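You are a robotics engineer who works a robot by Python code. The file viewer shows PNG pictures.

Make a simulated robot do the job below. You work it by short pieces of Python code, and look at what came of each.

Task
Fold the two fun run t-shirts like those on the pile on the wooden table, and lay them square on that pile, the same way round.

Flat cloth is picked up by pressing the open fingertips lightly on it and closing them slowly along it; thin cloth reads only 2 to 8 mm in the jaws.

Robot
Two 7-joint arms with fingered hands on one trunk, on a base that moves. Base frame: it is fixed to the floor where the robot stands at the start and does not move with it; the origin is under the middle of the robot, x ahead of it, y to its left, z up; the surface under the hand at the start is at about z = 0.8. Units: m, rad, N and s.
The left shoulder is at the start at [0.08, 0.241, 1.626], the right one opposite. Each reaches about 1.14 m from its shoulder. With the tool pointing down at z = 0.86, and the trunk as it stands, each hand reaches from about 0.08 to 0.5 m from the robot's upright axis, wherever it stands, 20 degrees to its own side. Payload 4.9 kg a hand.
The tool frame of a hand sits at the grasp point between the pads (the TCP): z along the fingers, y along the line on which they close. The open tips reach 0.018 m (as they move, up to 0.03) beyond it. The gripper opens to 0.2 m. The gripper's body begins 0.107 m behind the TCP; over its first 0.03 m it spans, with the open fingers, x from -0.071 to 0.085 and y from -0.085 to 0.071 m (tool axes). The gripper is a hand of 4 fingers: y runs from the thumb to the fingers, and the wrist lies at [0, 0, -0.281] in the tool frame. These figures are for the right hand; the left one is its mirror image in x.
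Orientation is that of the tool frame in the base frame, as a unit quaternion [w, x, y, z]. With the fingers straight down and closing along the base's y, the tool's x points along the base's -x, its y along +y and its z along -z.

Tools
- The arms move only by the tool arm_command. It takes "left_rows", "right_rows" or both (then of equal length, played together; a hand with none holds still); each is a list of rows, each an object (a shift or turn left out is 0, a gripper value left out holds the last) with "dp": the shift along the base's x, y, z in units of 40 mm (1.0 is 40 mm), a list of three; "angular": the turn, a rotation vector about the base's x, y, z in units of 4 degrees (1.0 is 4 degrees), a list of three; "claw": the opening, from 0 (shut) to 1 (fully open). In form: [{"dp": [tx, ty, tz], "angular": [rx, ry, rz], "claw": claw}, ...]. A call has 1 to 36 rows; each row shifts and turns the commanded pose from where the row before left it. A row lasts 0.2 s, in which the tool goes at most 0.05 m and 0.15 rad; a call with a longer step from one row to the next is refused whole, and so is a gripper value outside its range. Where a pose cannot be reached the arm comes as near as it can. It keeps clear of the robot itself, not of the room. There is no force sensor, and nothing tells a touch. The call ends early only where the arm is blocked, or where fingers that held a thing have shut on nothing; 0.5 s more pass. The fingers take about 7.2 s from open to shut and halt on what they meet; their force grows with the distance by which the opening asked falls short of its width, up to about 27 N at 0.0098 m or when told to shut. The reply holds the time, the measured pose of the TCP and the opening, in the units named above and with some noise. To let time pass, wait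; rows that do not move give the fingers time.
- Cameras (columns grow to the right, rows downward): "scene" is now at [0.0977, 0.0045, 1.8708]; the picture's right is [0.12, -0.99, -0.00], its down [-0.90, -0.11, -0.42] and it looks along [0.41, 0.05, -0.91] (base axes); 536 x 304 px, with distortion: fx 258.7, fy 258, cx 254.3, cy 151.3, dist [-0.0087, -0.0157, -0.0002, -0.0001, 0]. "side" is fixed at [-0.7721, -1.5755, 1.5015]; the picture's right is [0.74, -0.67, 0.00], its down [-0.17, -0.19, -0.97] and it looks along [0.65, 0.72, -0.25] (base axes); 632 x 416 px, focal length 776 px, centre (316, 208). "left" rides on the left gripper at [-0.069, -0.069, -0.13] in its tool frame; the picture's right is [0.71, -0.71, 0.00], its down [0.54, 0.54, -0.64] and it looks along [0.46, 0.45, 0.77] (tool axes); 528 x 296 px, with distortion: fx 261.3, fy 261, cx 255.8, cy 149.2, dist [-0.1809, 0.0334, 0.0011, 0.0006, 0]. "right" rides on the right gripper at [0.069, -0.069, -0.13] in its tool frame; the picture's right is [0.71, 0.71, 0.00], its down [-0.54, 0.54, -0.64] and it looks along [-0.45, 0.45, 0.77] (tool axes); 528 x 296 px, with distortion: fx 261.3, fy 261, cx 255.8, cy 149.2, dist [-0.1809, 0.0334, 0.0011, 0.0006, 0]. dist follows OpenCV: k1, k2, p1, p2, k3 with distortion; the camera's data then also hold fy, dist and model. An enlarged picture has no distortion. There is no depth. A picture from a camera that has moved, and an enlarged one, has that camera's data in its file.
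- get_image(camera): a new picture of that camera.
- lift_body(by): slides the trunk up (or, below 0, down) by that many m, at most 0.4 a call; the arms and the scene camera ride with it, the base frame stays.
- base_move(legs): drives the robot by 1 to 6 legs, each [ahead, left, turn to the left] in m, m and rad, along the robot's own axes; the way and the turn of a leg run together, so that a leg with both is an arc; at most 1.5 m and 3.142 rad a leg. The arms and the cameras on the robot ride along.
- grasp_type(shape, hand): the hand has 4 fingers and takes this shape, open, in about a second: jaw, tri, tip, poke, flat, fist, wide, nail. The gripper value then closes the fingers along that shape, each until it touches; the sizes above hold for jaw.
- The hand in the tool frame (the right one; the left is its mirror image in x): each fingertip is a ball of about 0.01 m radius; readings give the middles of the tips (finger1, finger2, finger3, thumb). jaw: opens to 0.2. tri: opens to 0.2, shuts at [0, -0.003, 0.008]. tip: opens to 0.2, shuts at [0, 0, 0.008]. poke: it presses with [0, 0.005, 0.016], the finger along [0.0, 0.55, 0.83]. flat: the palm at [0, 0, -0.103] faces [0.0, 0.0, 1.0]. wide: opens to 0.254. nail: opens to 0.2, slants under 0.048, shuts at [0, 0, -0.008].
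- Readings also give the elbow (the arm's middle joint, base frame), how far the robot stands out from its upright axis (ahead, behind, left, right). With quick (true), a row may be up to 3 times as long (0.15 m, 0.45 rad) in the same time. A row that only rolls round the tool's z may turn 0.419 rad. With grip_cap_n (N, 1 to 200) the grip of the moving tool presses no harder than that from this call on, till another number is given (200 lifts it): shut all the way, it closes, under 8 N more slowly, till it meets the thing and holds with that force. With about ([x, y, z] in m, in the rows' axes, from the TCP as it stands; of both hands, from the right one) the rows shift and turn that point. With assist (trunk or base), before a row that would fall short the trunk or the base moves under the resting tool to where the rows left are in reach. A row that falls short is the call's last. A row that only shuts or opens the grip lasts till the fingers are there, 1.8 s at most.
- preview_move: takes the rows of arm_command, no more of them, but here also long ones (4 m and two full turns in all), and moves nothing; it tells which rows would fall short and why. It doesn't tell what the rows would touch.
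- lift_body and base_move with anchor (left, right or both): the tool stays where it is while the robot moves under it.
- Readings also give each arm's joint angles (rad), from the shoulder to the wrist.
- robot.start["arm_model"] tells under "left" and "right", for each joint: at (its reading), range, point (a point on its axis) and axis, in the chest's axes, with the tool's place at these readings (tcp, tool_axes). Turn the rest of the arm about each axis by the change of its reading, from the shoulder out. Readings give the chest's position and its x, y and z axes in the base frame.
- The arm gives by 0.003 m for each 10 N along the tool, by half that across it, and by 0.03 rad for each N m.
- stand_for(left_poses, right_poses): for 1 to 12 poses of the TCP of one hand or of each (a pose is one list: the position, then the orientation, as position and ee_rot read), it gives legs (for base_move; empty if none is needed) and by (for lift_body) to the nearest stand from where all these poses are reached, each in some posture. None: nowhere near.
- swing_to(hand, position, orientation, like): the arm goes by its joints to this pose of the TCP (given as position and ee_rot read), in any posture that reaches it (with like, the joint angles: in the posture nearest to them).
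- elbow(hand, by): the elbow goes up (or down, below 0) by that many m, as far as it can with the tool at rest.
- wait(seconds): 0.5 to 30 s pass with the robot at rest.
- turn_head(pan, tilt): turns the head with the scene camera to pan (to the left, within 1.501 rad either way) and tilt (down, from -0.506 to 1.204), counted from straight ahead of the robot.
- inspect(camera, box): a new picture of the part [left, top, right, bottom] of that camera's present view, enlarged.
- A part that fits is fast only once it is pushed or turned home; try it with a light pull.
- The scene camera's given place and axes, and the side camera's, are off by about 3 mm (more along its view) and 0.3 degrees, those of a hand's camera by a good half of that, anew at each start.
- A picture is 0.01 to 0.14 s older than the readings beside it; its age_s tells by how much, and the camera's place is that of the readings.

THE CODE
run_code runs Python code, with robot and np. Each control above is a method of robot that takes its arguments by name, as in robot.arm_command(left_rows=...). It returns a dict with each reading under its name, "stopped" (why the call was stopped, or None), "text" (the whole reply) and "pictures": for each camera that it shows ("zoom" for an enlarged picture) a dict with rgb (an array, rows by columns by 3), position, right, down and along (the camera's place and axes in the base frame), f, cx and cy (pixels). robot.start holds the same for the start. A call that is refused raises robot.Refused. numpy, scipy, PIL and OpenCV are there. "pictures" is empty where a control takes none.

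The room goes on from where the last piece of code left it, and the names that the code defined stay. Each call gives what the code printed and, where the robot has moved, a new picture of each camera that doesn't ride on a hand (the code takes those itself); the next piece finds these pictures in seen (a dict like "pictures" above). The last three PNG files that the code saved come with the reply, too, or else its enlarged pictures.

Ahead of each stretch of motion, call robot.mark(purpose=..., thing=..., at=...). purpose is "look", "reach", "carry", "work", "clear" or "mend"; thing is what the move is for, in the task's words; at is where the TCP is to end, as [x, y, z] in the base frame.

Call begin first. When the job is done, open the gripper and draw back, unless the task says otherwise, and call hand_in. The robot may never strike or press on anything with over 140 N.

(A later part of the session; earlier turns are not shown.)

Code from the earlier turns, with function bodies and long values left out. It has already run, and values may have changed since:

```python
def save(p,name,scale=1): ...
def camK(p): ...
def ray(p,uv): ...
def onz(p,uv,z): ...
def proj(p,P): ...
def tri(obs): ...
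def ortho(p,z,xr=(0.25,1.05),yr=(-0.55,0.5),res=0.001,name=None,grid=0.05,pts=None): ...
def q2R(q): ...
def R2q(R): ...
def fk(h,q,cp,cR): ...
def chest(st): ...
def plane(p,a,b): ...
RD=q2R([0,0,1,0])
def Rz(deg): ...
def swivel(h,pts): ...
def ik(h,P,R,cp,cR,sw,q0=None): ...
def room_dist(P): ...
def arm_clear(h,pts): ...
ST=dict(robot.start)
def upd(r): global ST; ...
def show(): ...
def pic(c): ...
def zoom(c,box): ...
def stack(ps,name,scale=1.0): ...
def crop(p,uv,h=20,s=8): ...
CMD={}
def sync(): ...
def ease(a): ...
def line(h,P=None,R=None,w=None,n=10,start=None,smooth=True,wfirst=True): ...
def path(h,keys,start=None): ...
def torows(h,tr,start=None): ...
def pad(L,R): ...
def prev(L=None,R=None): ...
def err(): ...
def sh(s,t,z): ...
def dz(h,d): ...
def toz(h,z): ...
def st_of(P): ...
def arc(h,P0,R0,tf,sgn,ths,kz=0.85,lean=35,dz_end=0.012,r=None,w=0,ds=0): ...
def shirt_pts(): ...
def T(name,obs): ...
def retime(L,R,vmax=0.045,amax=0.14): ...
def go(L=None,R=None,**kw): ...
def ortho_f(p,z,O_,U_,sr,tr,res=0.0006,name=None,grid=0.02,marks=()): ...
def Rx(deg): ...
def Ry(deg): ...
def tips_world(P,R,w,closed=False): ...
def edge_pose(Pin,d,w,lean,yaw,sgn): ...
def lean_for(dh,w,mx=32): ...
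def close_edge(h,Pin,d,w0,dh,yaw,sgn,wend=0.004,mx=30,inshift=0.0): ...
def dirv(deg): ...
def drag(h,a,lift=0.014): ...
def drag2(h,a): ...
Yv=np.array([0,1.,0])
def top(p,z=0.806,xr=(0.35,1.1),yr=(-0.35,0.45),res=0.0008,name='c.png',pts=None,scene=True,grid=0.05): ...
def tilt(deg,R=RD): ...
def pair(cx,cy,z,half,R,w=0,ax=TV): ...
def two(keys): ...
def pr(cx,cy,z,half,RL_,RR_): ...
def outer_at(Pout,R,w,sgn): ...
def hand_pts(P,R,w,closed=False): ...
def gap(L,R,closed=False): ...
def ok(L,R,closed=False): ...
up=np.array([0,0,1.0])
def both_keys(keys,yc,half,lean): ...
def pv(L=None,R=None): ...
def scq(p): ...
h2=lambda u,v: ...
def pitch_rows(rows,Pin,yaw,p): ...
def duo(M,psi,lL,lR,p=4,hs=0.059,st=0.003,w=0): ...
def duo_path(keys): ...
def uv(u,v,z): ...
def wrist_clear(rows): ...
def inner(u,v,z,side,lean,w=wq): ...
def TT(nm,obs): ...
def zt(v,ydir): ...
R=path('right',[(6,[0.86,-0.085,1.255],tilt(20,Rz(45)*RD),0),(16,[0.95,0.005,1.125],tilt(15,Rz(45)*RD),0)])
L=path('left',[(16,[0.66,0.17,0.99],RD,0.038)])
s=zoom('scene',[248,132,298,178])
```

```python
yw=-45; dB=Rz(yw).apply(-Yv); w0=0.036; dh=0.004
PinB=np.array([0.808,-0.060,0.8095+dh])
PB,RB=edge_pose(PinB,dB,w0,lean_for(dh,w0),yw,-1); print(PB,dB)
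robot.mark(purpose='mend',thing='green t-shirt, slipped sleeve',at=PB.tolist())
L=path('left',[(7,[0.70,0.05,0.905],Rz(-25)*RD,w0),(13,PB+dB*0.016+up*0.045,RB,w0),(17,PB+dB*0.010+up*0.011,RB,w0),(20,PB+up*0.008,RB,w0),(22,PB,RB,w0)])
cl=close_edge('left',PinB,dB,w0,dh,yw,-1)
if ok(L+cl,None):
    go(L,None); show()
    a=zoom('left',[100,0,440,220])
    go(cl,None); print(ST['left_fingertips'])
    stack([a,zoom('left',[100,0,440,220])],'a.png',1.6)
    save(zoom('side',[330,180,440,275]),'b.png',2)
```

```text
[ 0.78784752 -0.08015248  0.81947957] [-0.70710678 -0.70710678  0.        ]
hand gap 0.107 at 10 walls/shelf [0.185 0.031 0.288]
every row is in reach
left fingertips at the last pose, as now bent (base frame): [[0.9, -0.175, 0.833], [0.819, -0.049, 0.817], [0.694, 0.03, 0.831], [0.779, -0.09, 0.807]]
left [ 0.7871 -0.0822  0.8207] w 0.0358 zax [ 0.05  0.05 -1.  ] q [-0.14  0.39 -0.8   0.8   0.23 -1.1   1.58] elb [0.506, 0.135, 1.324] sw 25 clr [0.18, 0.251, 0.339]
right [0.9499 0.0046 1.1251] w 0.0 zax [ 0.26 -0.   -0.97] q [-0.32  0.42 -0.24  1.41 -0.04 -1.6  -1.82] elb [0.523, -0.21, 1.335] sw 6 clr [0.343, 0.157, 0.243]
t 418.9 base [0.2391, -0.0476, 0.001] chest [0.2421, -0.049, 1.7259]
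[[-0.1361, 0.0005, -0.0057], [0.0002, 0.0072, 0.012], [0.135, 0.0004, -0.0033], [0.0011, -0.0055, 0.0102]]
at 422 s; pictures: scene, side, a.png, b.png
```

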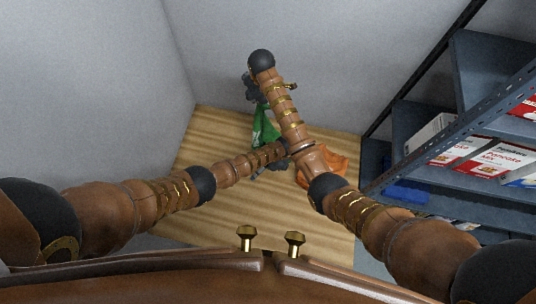

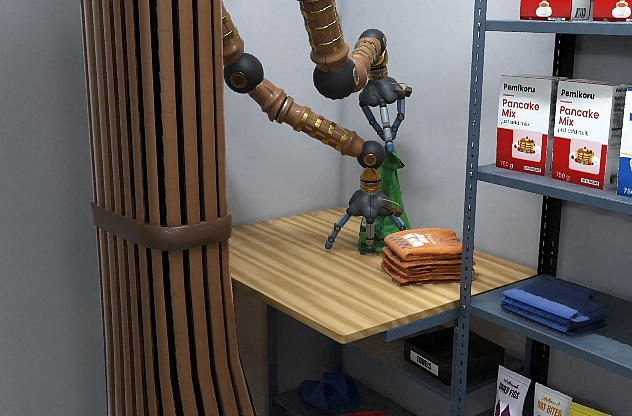

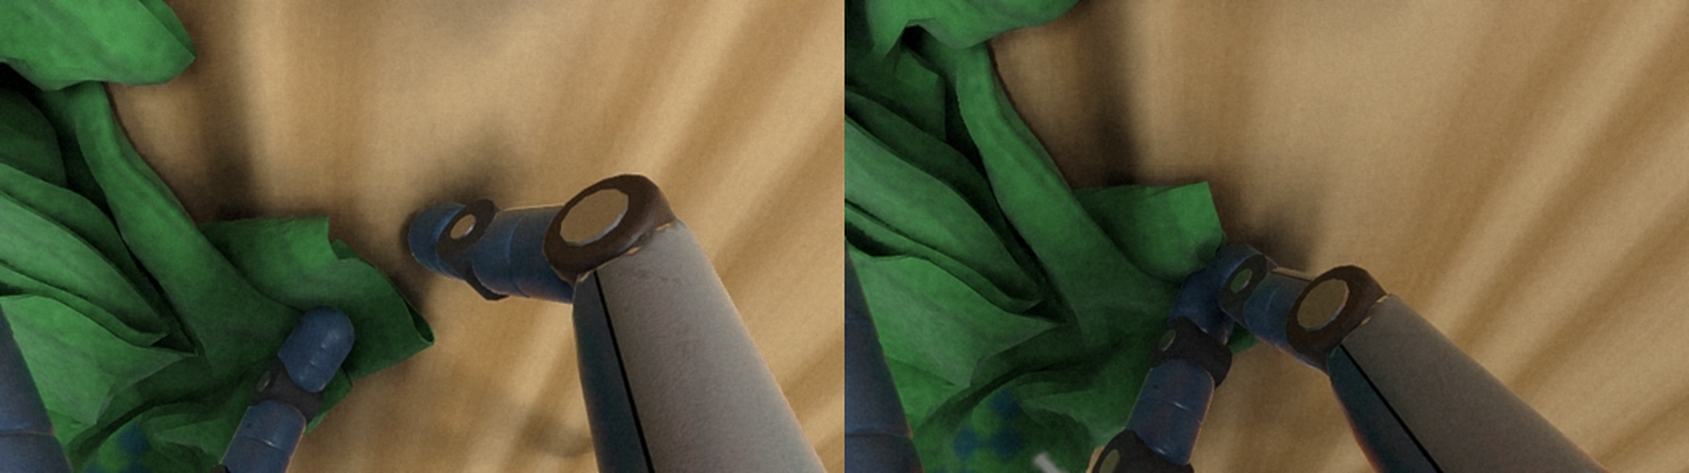

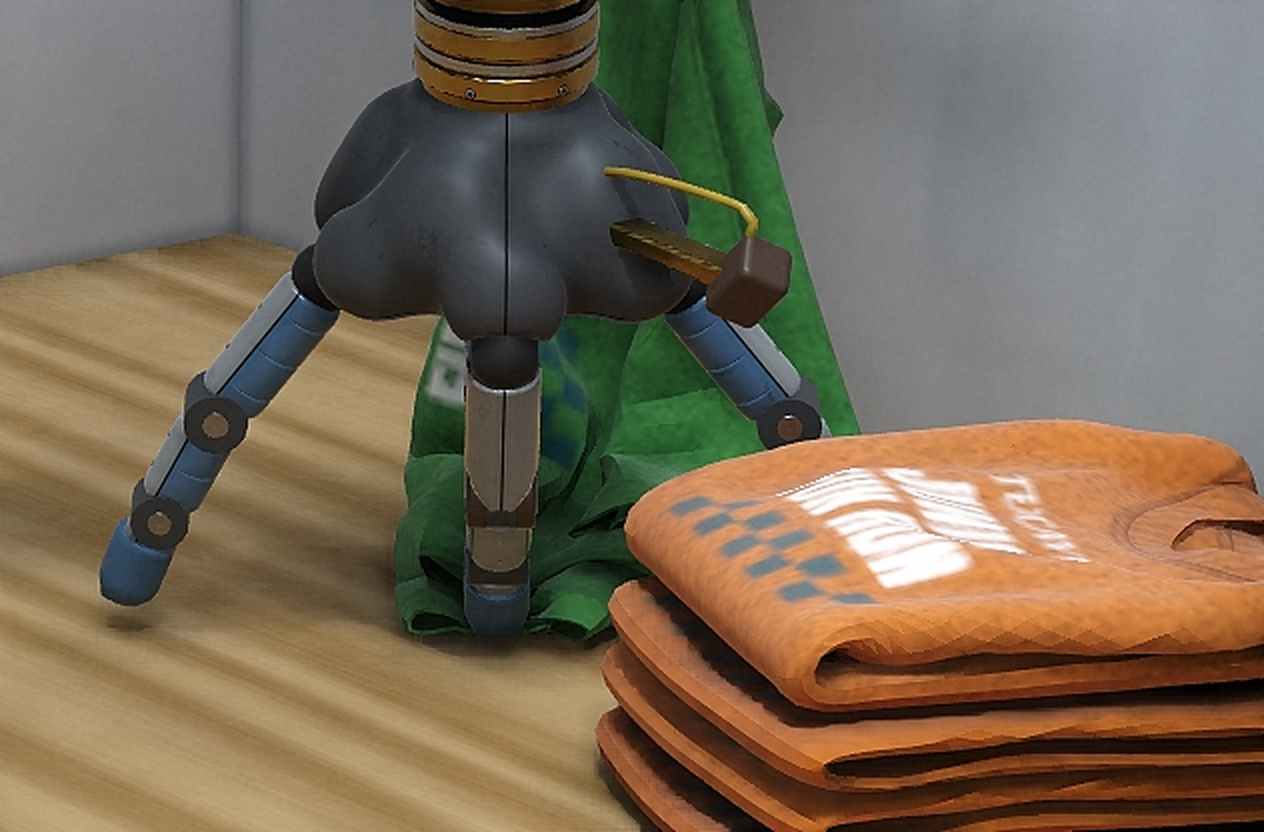

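```python
L=path('left',[(8,[0.765,-0.03,0.885],Rz(-50)*RD,0)])
if ok(L,None,True):
    go(L,None); print(ST['left_fingertips'])
    save(zoom('left',[60,0,460,240]),'a.png',2)
    save(zoom('side',[320,170,440,275]),'b.png',2)
```

```text
hand gap 0.101 at 7 walls/shelf [0.29  0.045 0.334]
every row is in reach
left fingertips at the last pose, as now bent (base frame): [[0.839, -0.119, 0.879], [0.77, -0.026, 0.873], [0.689, 0.059, 0.879], [0.761, -0.034, 0.875]]
[[-0.1368, -0.0007, -0.0058], [-0.0001, 0.0082, 0.0085], [0.1371, -0.0002, -0.0059], [-0.0003, -0.006, 0.0066]]
at 425 s; pictures: scene, side, a.png, b.png
```

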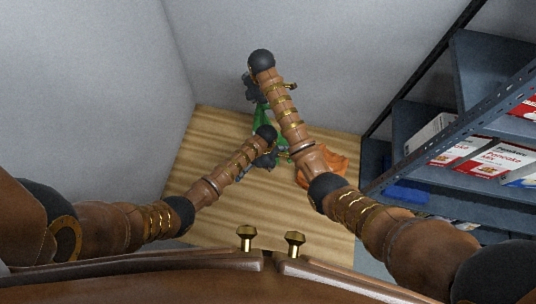

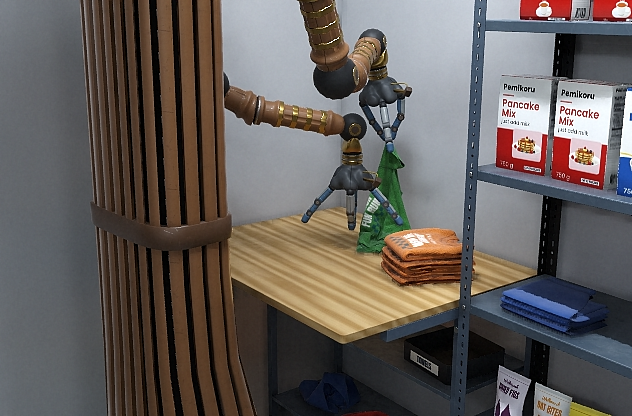

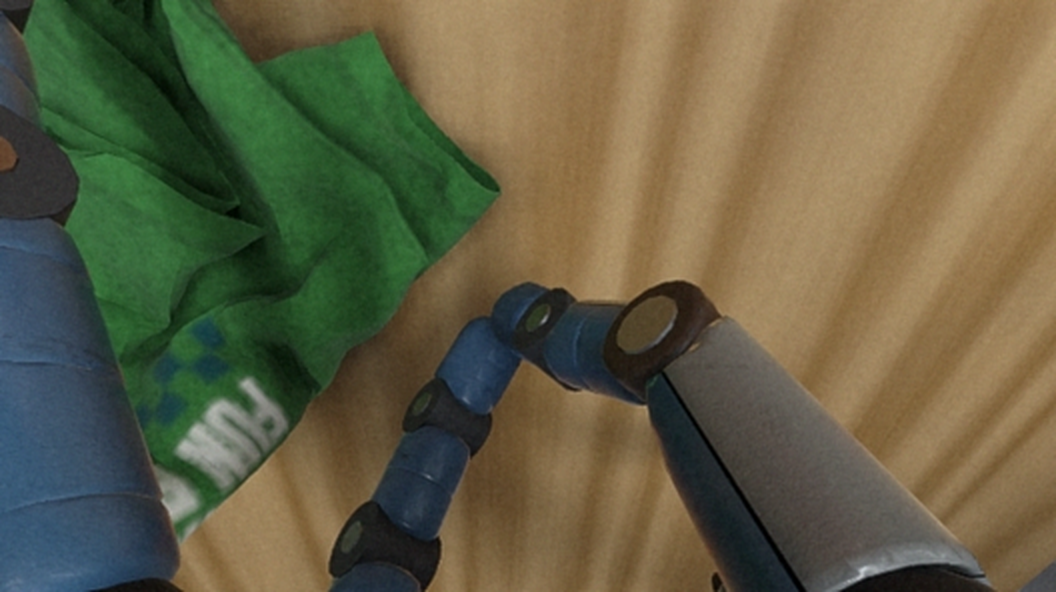

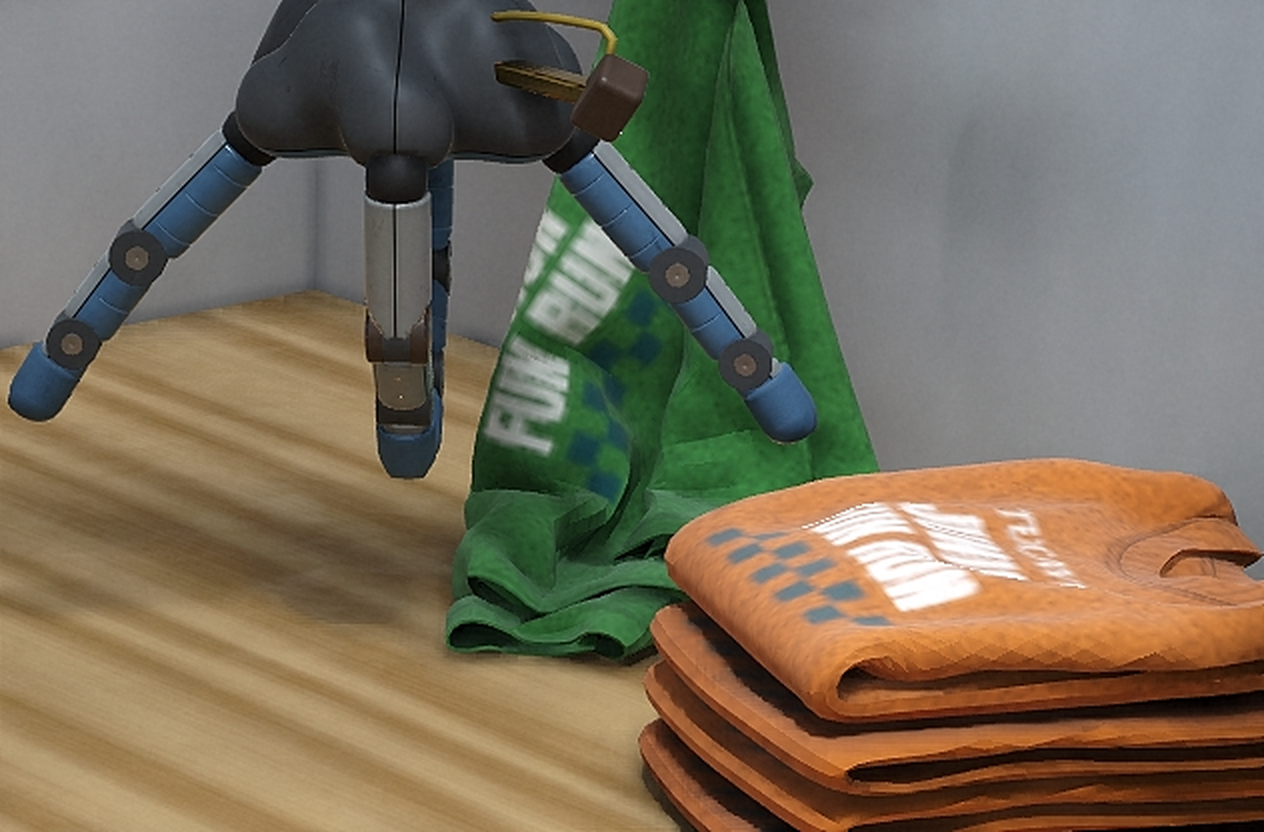

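```python
pl=zoom('left',[60,0,300,140]); top(pl,0.807,xr=(0.74,0.90),yr=(-0.16,0.02),res=0.00022,name='c.png',scene=False,grid=0.01)
```

```text
at 425 s; pictures: c.png
```

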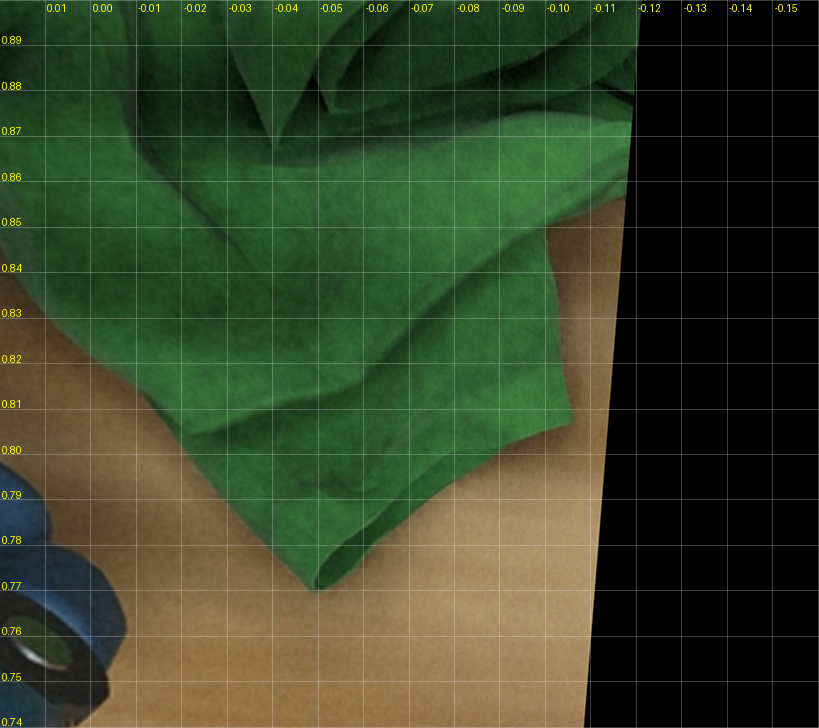

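```python
Rg=Rz(-146.5)*RD; Pg=np.array([0.8035,-0.070,0.8178]); wg=0.096
robot.mark(purpose='mend',thing='green t-shirt, slipped sleeve',at=Pg.tolist())
L=path('left',[(9,[0.755,-0.055,0.885],Rz(-110)*RD,wg),(16,Pg+[-0.012,-0.006,0.045],Rg,wg),(21,Pg+[0,0,0.004],Rg,wg)])
if ok(L,None):
    go(L,None); show(); print(ST['left_fingertips'])
    a=zoom('left',[100,0,440,220]); save(a,'a.png',2)
    save(zoom('side',[320,170,440,275]),'b.png',2)
```

```text
hand gap 0.099 at 9 walls/shelf [0.266 0.031 0.275]
every row is in reach
left fingertips at the last pose, as now bent (base frame): [[0.689, -0.147, 0.828], [0.807, -0.078, 0.814], [0.917, 0.005, 0.828], [0.8, -0.066, 0.815]]
left [ 0.8032 -0.0714  0.8216] w 0.0947 zax [-0.   -0.01 -1.  ] q [-0.04  0.47 -1.    0.75  0.45 -1.06 -0.23] elb [0.536, 0.15, 1.338] sw 35 clr [0.18, 0.223, 0.369]
right [0.9501 0.0047 1.1248] w 0.0 zax [ 0.26 -0.01 -0.97] q [-0.32  0.42 -0.24  1.41 -0.04 -1.6  -1.82] elb [0.523, -0.21, 1.335] sw 6 clr [0.342, 0.157, 0.243]
t 429.9 base [0.2391, -0.0476, 0.001] chest [0.2427, -0.0488, 1.7261]
[[-0.1463, -0.0003, -0.0131], [-0.0006, 0.0582, 0.0086], [0.1461, 0.0, -0.0131], [0.0002, -0.0578, 0.0082]]
at 430 s; pictures: scene, side, a.png, b.png
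```

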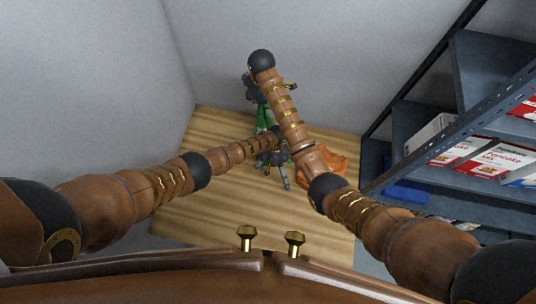

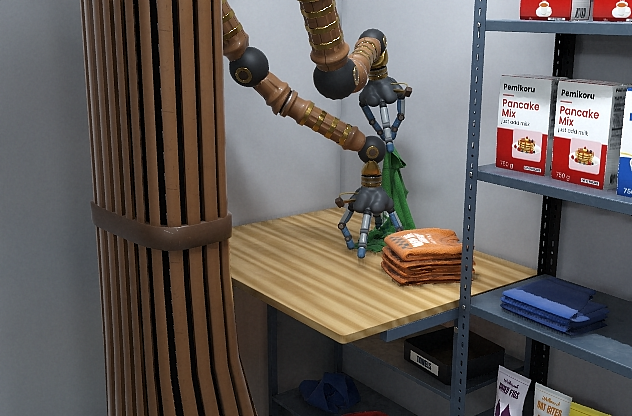

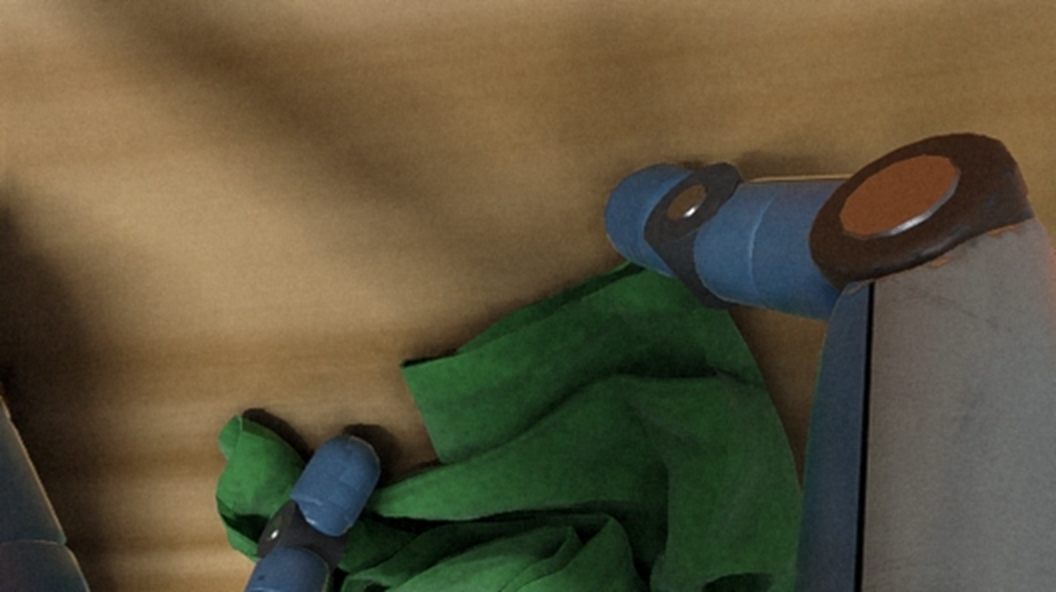

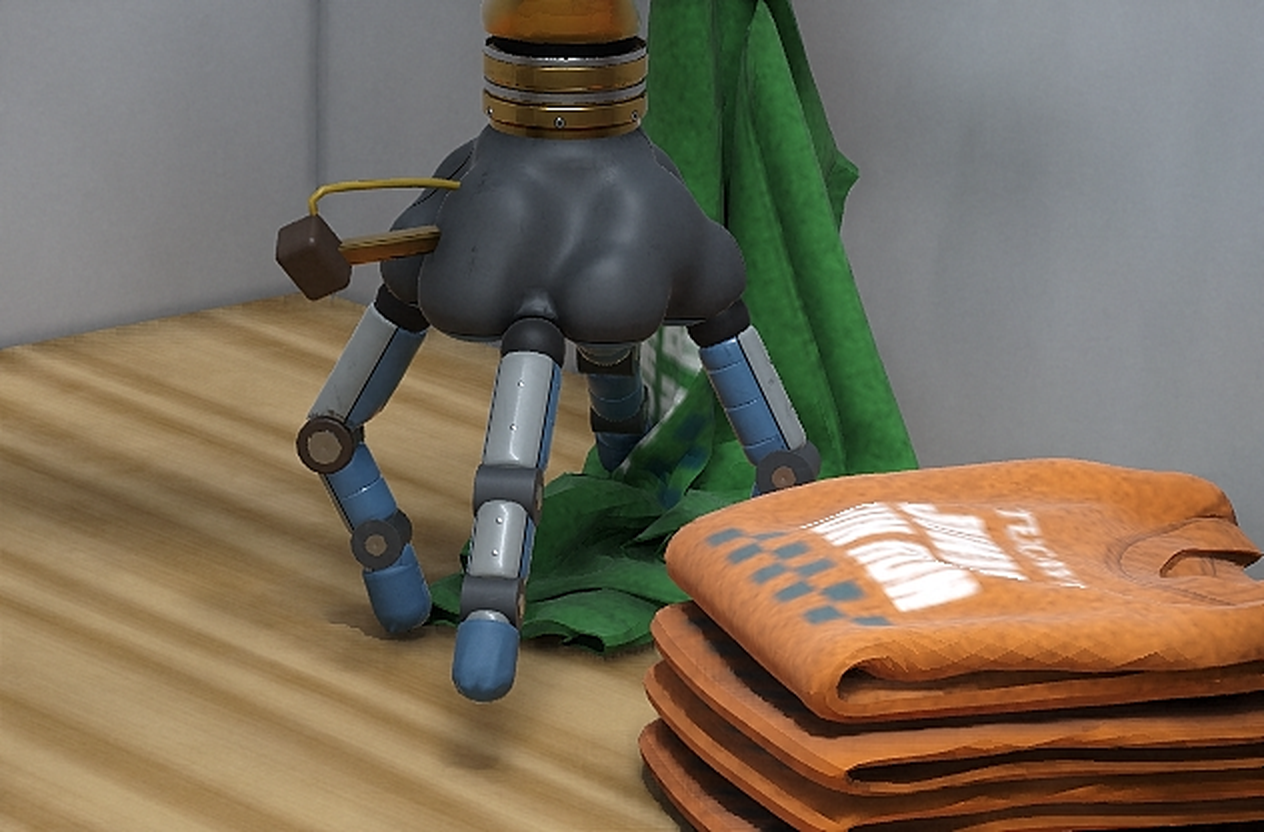

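```python
tp=tips_world(CMD['left'][0],CMD['left'][1],0.096)
top(a,0.807,xr=(0.74,0.90),yr=(-0.16,0.02),res=0.00022,name='c.png',scene=False,grid=0.01,pts=[tp[2],tp[3],Pg])
```

```text
at 430 s; pictures: c.png
```

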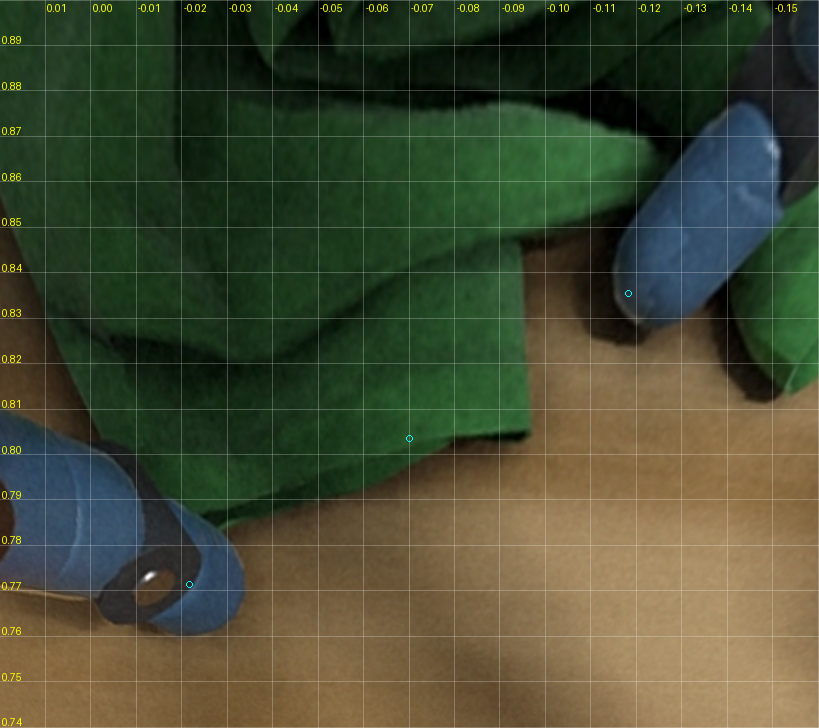

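```python
Rg=Rz(-149)*RD; Pg=np.array([0.817,-0.064,0.8195]); wg=0.044
L=path('left',[(2,[0.804,-0.070,0.836],None,0.085),(9,Pg+[-0.002,0,0.016],Rg,wg),(13,Pg,Rg,wg)])
if ok(L,None):
    go(L,None); show(); print(ST['left_fingertips'])
    a=zoom('left',[100,0,440,220]); save(a,'a.png',2)
    tp=tips_world(CMD['left'][0],CMD['left'][1],wg)
    top(a,0.805,xr=(0.74,0.90),yr=(-0.16,0.02),res=0.00022,name='c.png',scene=False,grid=0.01,pts=[tp[2],tp[3],Pg])
```

```text
hand gap 0.142 at 6 walls/shelf [0.266 0.031 0.316]
every row is in reach
left fingertips at the last pose, as now bent (base frame): [[0.692, -0.141, 0.833], [0.847, -0.115, 0.811], [0.941, 0.011, 0.833], [0.786, -0.015, 0.811]]
left [ 0.8172 -0.0651  0.8205] w 0.0426 zax [ 0. -0. -1.] q [-0.05  0.51 -1.02  0.69  0.51 -1.03 -0.29] elb [0.549, 0.146, 1.346] sw 38 clr [0.18, 0.21, 0.375]
right [0.9502 0.0047 1.1248] w 0.0 zax [ 0.26 -0.01 -0.97] q [-0.32  0.42 -0.24  1.41 -0.04 -1.6  -1.82] elb [0.523, -0.21, 1.335] sw 6 clr [0.342, 0.157, 0.243]
t 432.8 base [0.2391, -0.0476, 0.001] chest [0.2428, -0.0489, 1.7258]
[[-0.1463, -0.0003, -0.0131], [0.0006, 0.0321, 0.0085], [0.1462, 0.0001, -0.0126], [-0.0002, -0.0316, 0.0081]]
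at 433 s; pictures: scene, side, a.png, c.png
```

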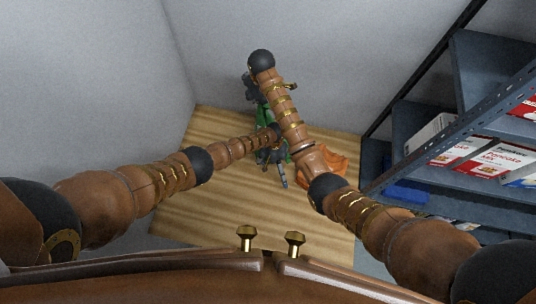

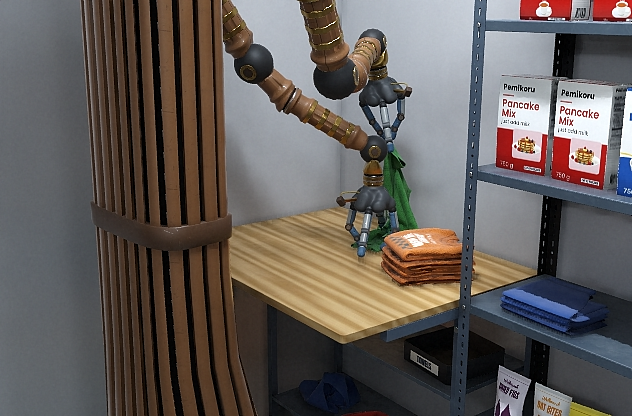

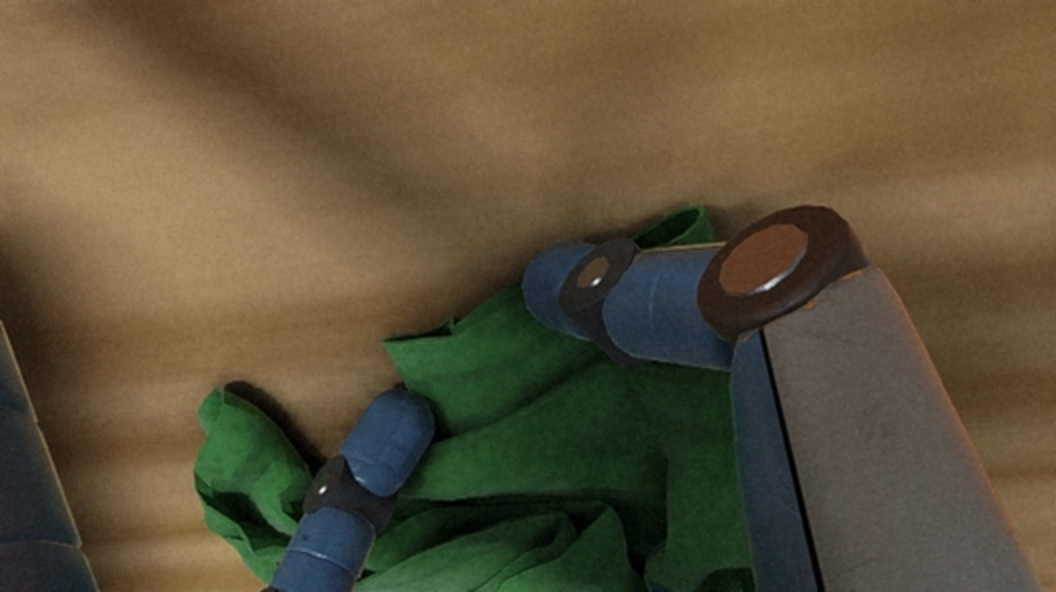

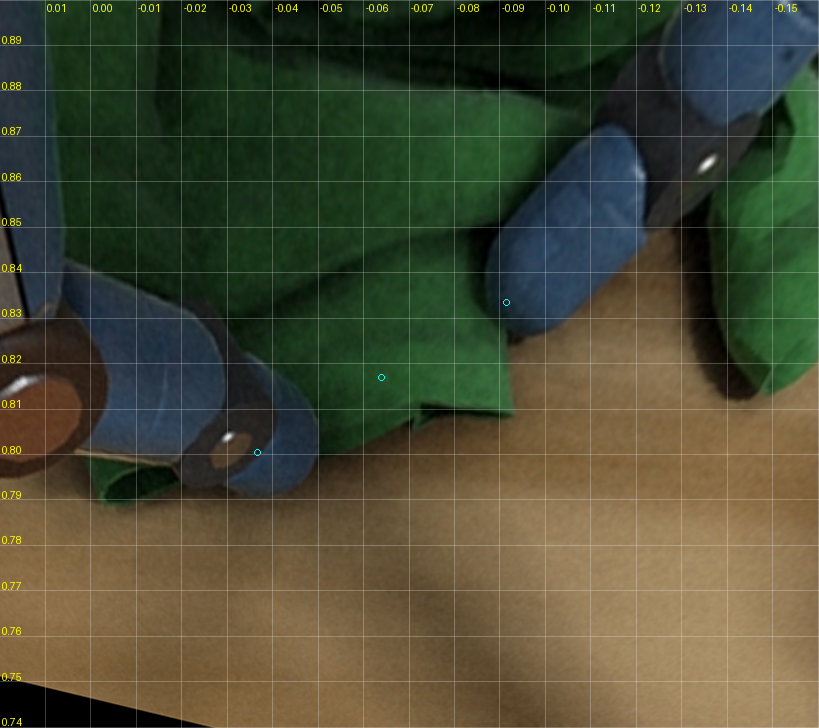

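```python
L=[[Pg+[0.0005*i,0.0002*i,-0.001],Rg,0] for i in range(1,9)]; L+= [L[-1]]*3
go(L,None); print(ST['left_fingertips'])
a=zoom('left',[100,0,440,220])
L=path('left',[(8,[0.795,-0.035,0.885],Rz(-155)*RD,0)])
if ok(L,None,True):
    go(L,None); print(ST['left_fingertips'])
    stack([a,zoom('left',[100,0,440,220])],'a.png',1.6)
    save(zoom('side',[320,170,440,275]),'b.png',2)
```

```text
[[-0.1252, 0.0001, 0.003], [0.0, 0.0106, 0.0104], [0.1301, -0.0008, -0.0019], [0.0001, -0.0093, 0.0088]]
hand gap 0.093 at 7 walls/shelf [0.29  0.045 0.349]
every row is in reach
left fingertips at the last pose, as now bent (base frame): [[0.683, -0.088, 0.881], [0.799, -0.045, 0.875], [0.905, 0.016, 0.882], [0.791, -0.028, 0.876]]
[[-0.1226, 0.0001, 0.0041], [0.0, 0.0106, 0.0104], [0.1151, -0.0001, 0.0061], [0.0001, -0.0093, 0.0088]]
at 439 s; pictures: scene, side, a.png, b.png
```

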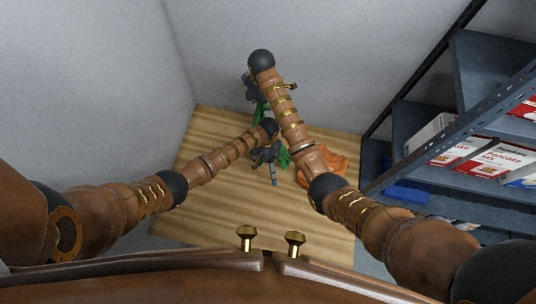

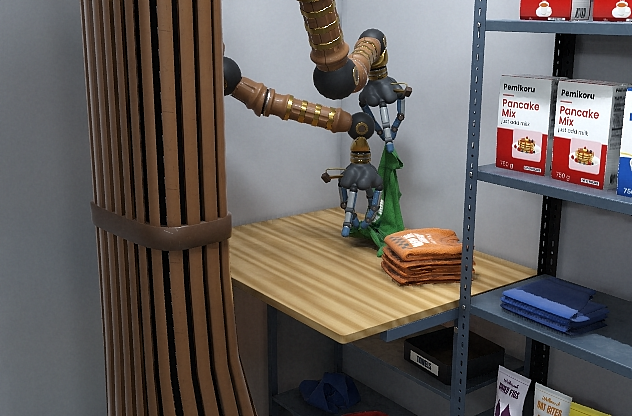

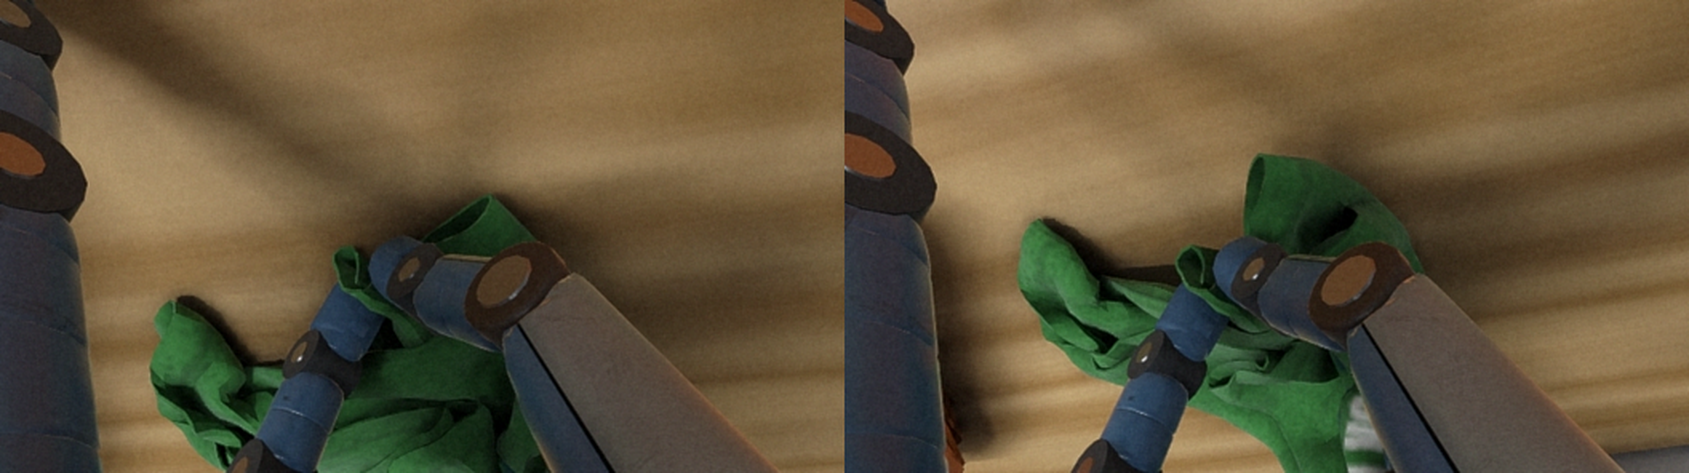

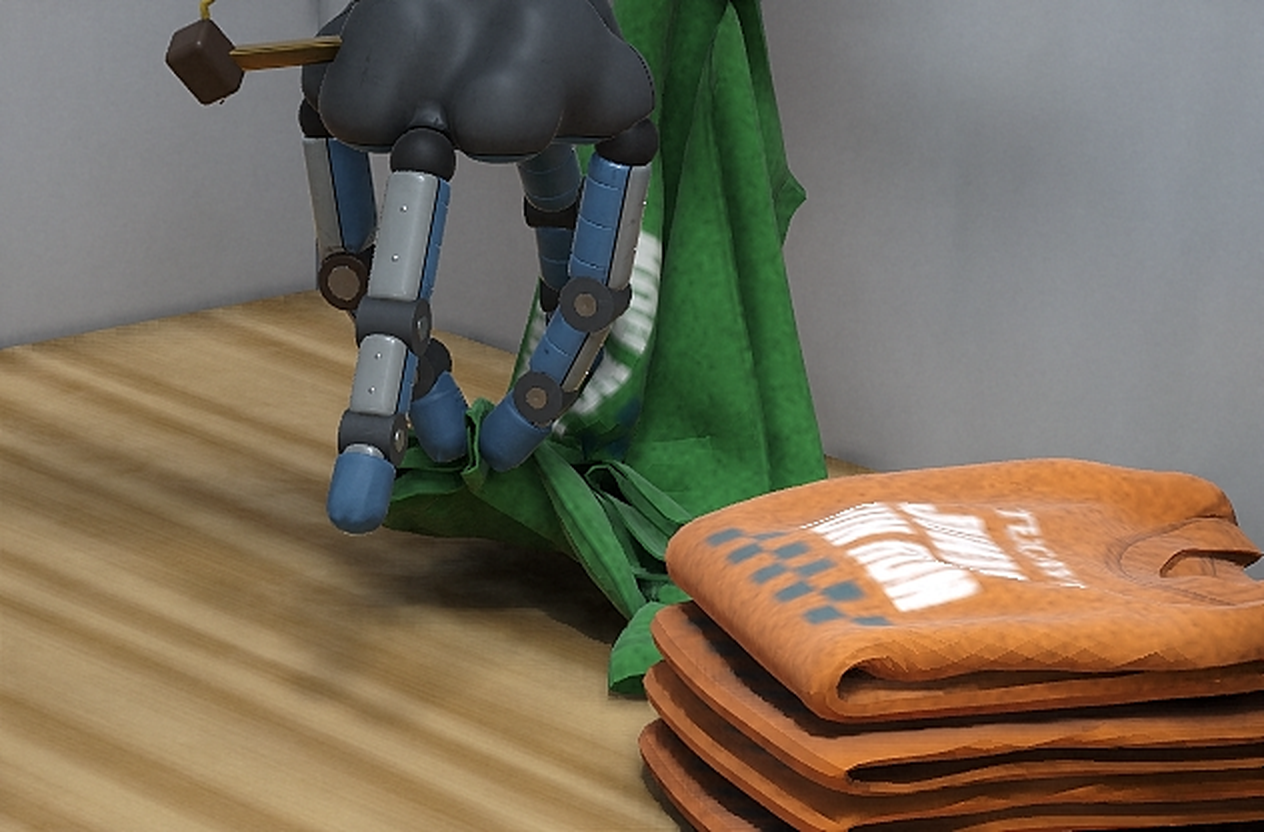

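```python
robot.mark(purpose='carry',thing='green t-shirt, spread by its sleeves',at=[0.92,0.245,1.25])
L=path('left',[(8,[0.775,0.12,0.99],tilt(3,Rz(-170)*RD),0),(15,[0.84,0.22,1.15],tilt(12,Rz(-185)*RD),0),(21,[0.92,0.245,1.25],tilt(18,Rz(-195)*RD),0)])
R=path('right',[(8,[0.945,-0.025,1.17],tilt(16,Rz(45)*RD),0),(15,[0.93,-0.095,1.235],tilt(18,Rz(45)*RD),0),(21,[0.92,-0.125,1.25],tilt(18,Rz(45)*RD),0)])
print(wrist_clear(L),wrist_clear(R),[round(float(np.linalg.norm(l[0]-r[0])),3) for l,r in zip(L,R)])
if ok(L,R,True):
    go(L,R); show(); print(ST['left_fingertips'],ST['right_fingertips'])
    save(zoom('side',[260,70,480,290]),'b.png',2)
    stack([pic('left'),pic('right')],'a.png',1.6)
    save(zoom('scene',[130,40,370,190]),'c.png',2.2)
```

```text
[0.11, 0.216, 0.406] [0.346, 0.152, 0.315] [0.287, 0.283, 0.279, 0.276, 0.275, 0.277, 0.282, 0.287, 0.291, 0.297, 0.304, 0.313, 0.323, 0.332, 0.338, 0.343, 0.349, 0.355, 0.362, 0.368, 0.37]
hand gap 0.090 at 1 walls/shelf [0.087 0.045 0.274]
every row is in reach
left fingertips at the last pose, as now bent (base frame): [[0.807, 0.275, 1.21], [0.92, 0.234, 1.24], [1.027, 0.215, 1.279], [0.924, 0.253, 1.242]]
right fingertips at the last pose, as now bent (base frame): [[0.845, -0.207, 1.22], [0.92, -0.118, 1.239], [1.0, -0.043, 1.269], [0.93, -0.132, 1.243]]
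left [0.919  0.2442 1.2499] w 0.0 zax [ 0.3  -0.   -0.95] q [ 0.88  0.42 -0.98  1.94  0.33 -1.84 -1.58] elb [0.47, 0.33, 1.328] sw 21 clr [0.039, 0.222, 0.686]
right [ 0.9205 -0.1241  1.2497] w 0.0 zax [ 0.31 -0.   -0.95] q [-0.14  0.32 -0.2   1.88 -0.05 -1.89 -2.04] elb [0.492, -0.2549, 1.314] sw 4 clr [0.474, 0.189, 0.219]
t 444.5 base [0.2391, -0.0476, 0.001] chest [0.2424, -0.0473, 1.7259]
[[-0.1226, 0.0001, 0.0041], [0.0017, 0.0094, 0.0107], [0.1151, -0.0001, 0.0061], [0.0001, -0.0093, 0.0088]] [[0.1148, 0.0004, 0.006], [-0.0022, 0.0088, 0.0114], [-0.1159, -0.0003, 0.0068], [-0.0002, -0.0109, 0.0109]]
at 446 s; pictures: scene, side, b.png, a.png, c.png
```

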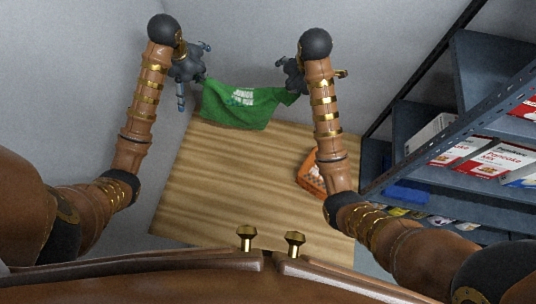

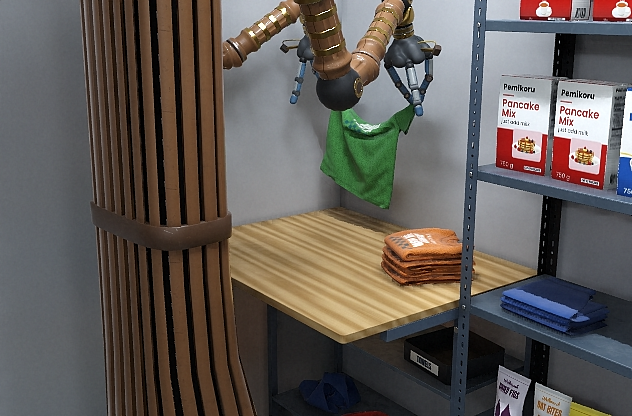

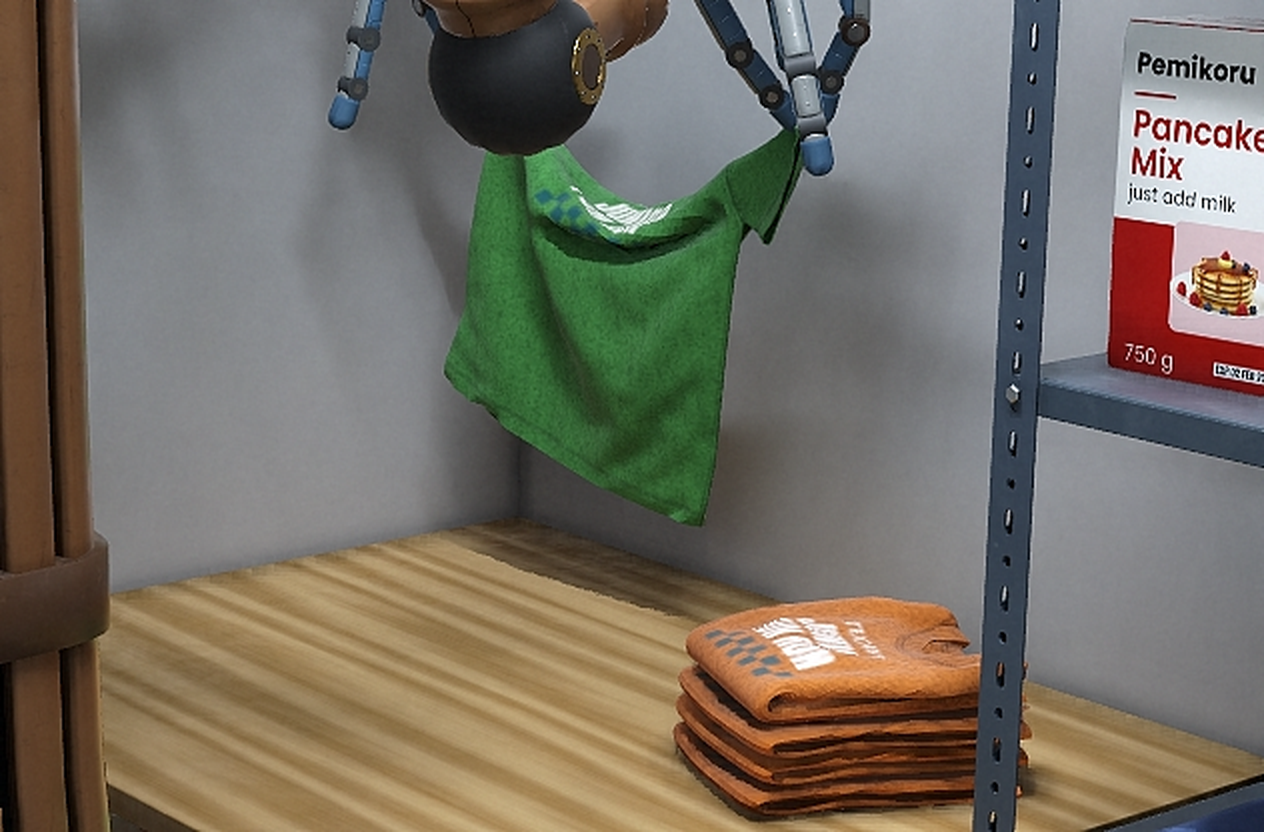

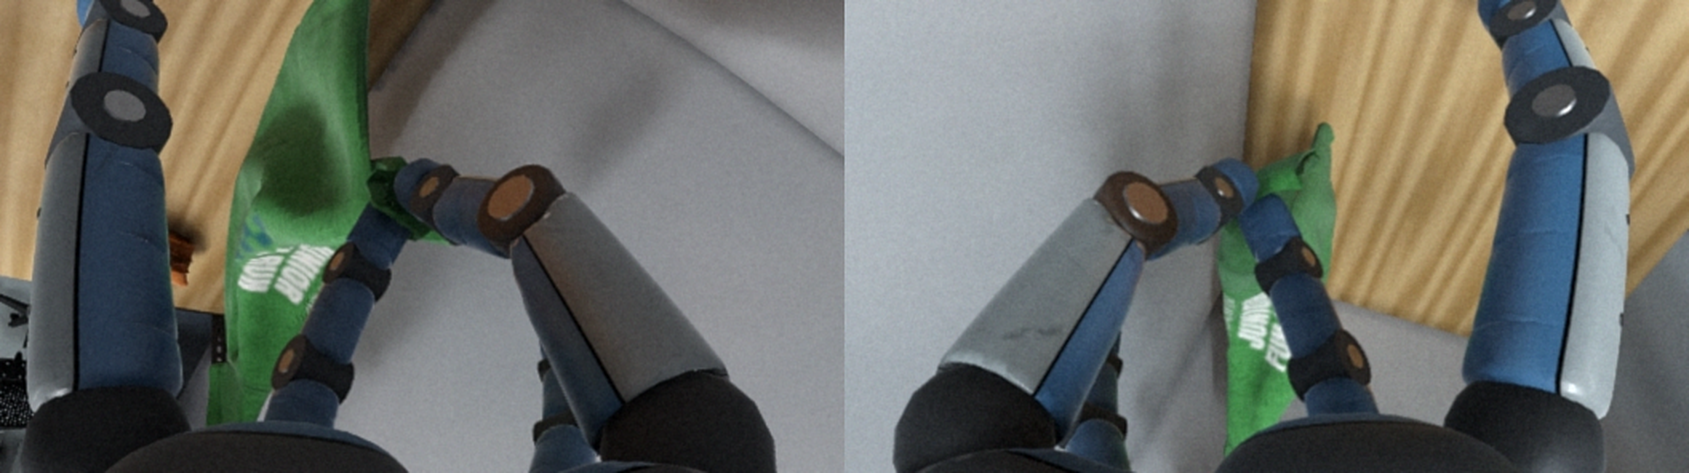

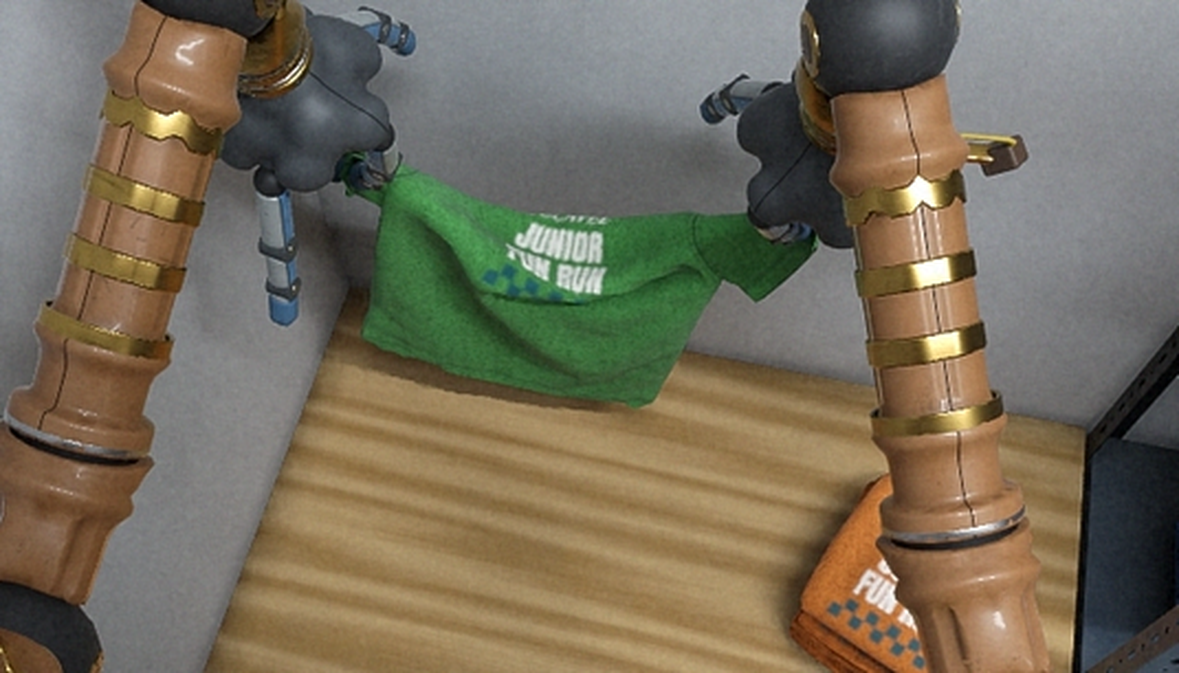

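```python
save(zoom('scene',[180,62,240,112]),'c.png',2.2)
save(zoom('left',[130,40,350,220]),'a.png',2)
save(zoom('right',[200,150,330,296]),'b.png',2)
```

```text
at 446 s; pictures: c.png, a.png, b.png
```

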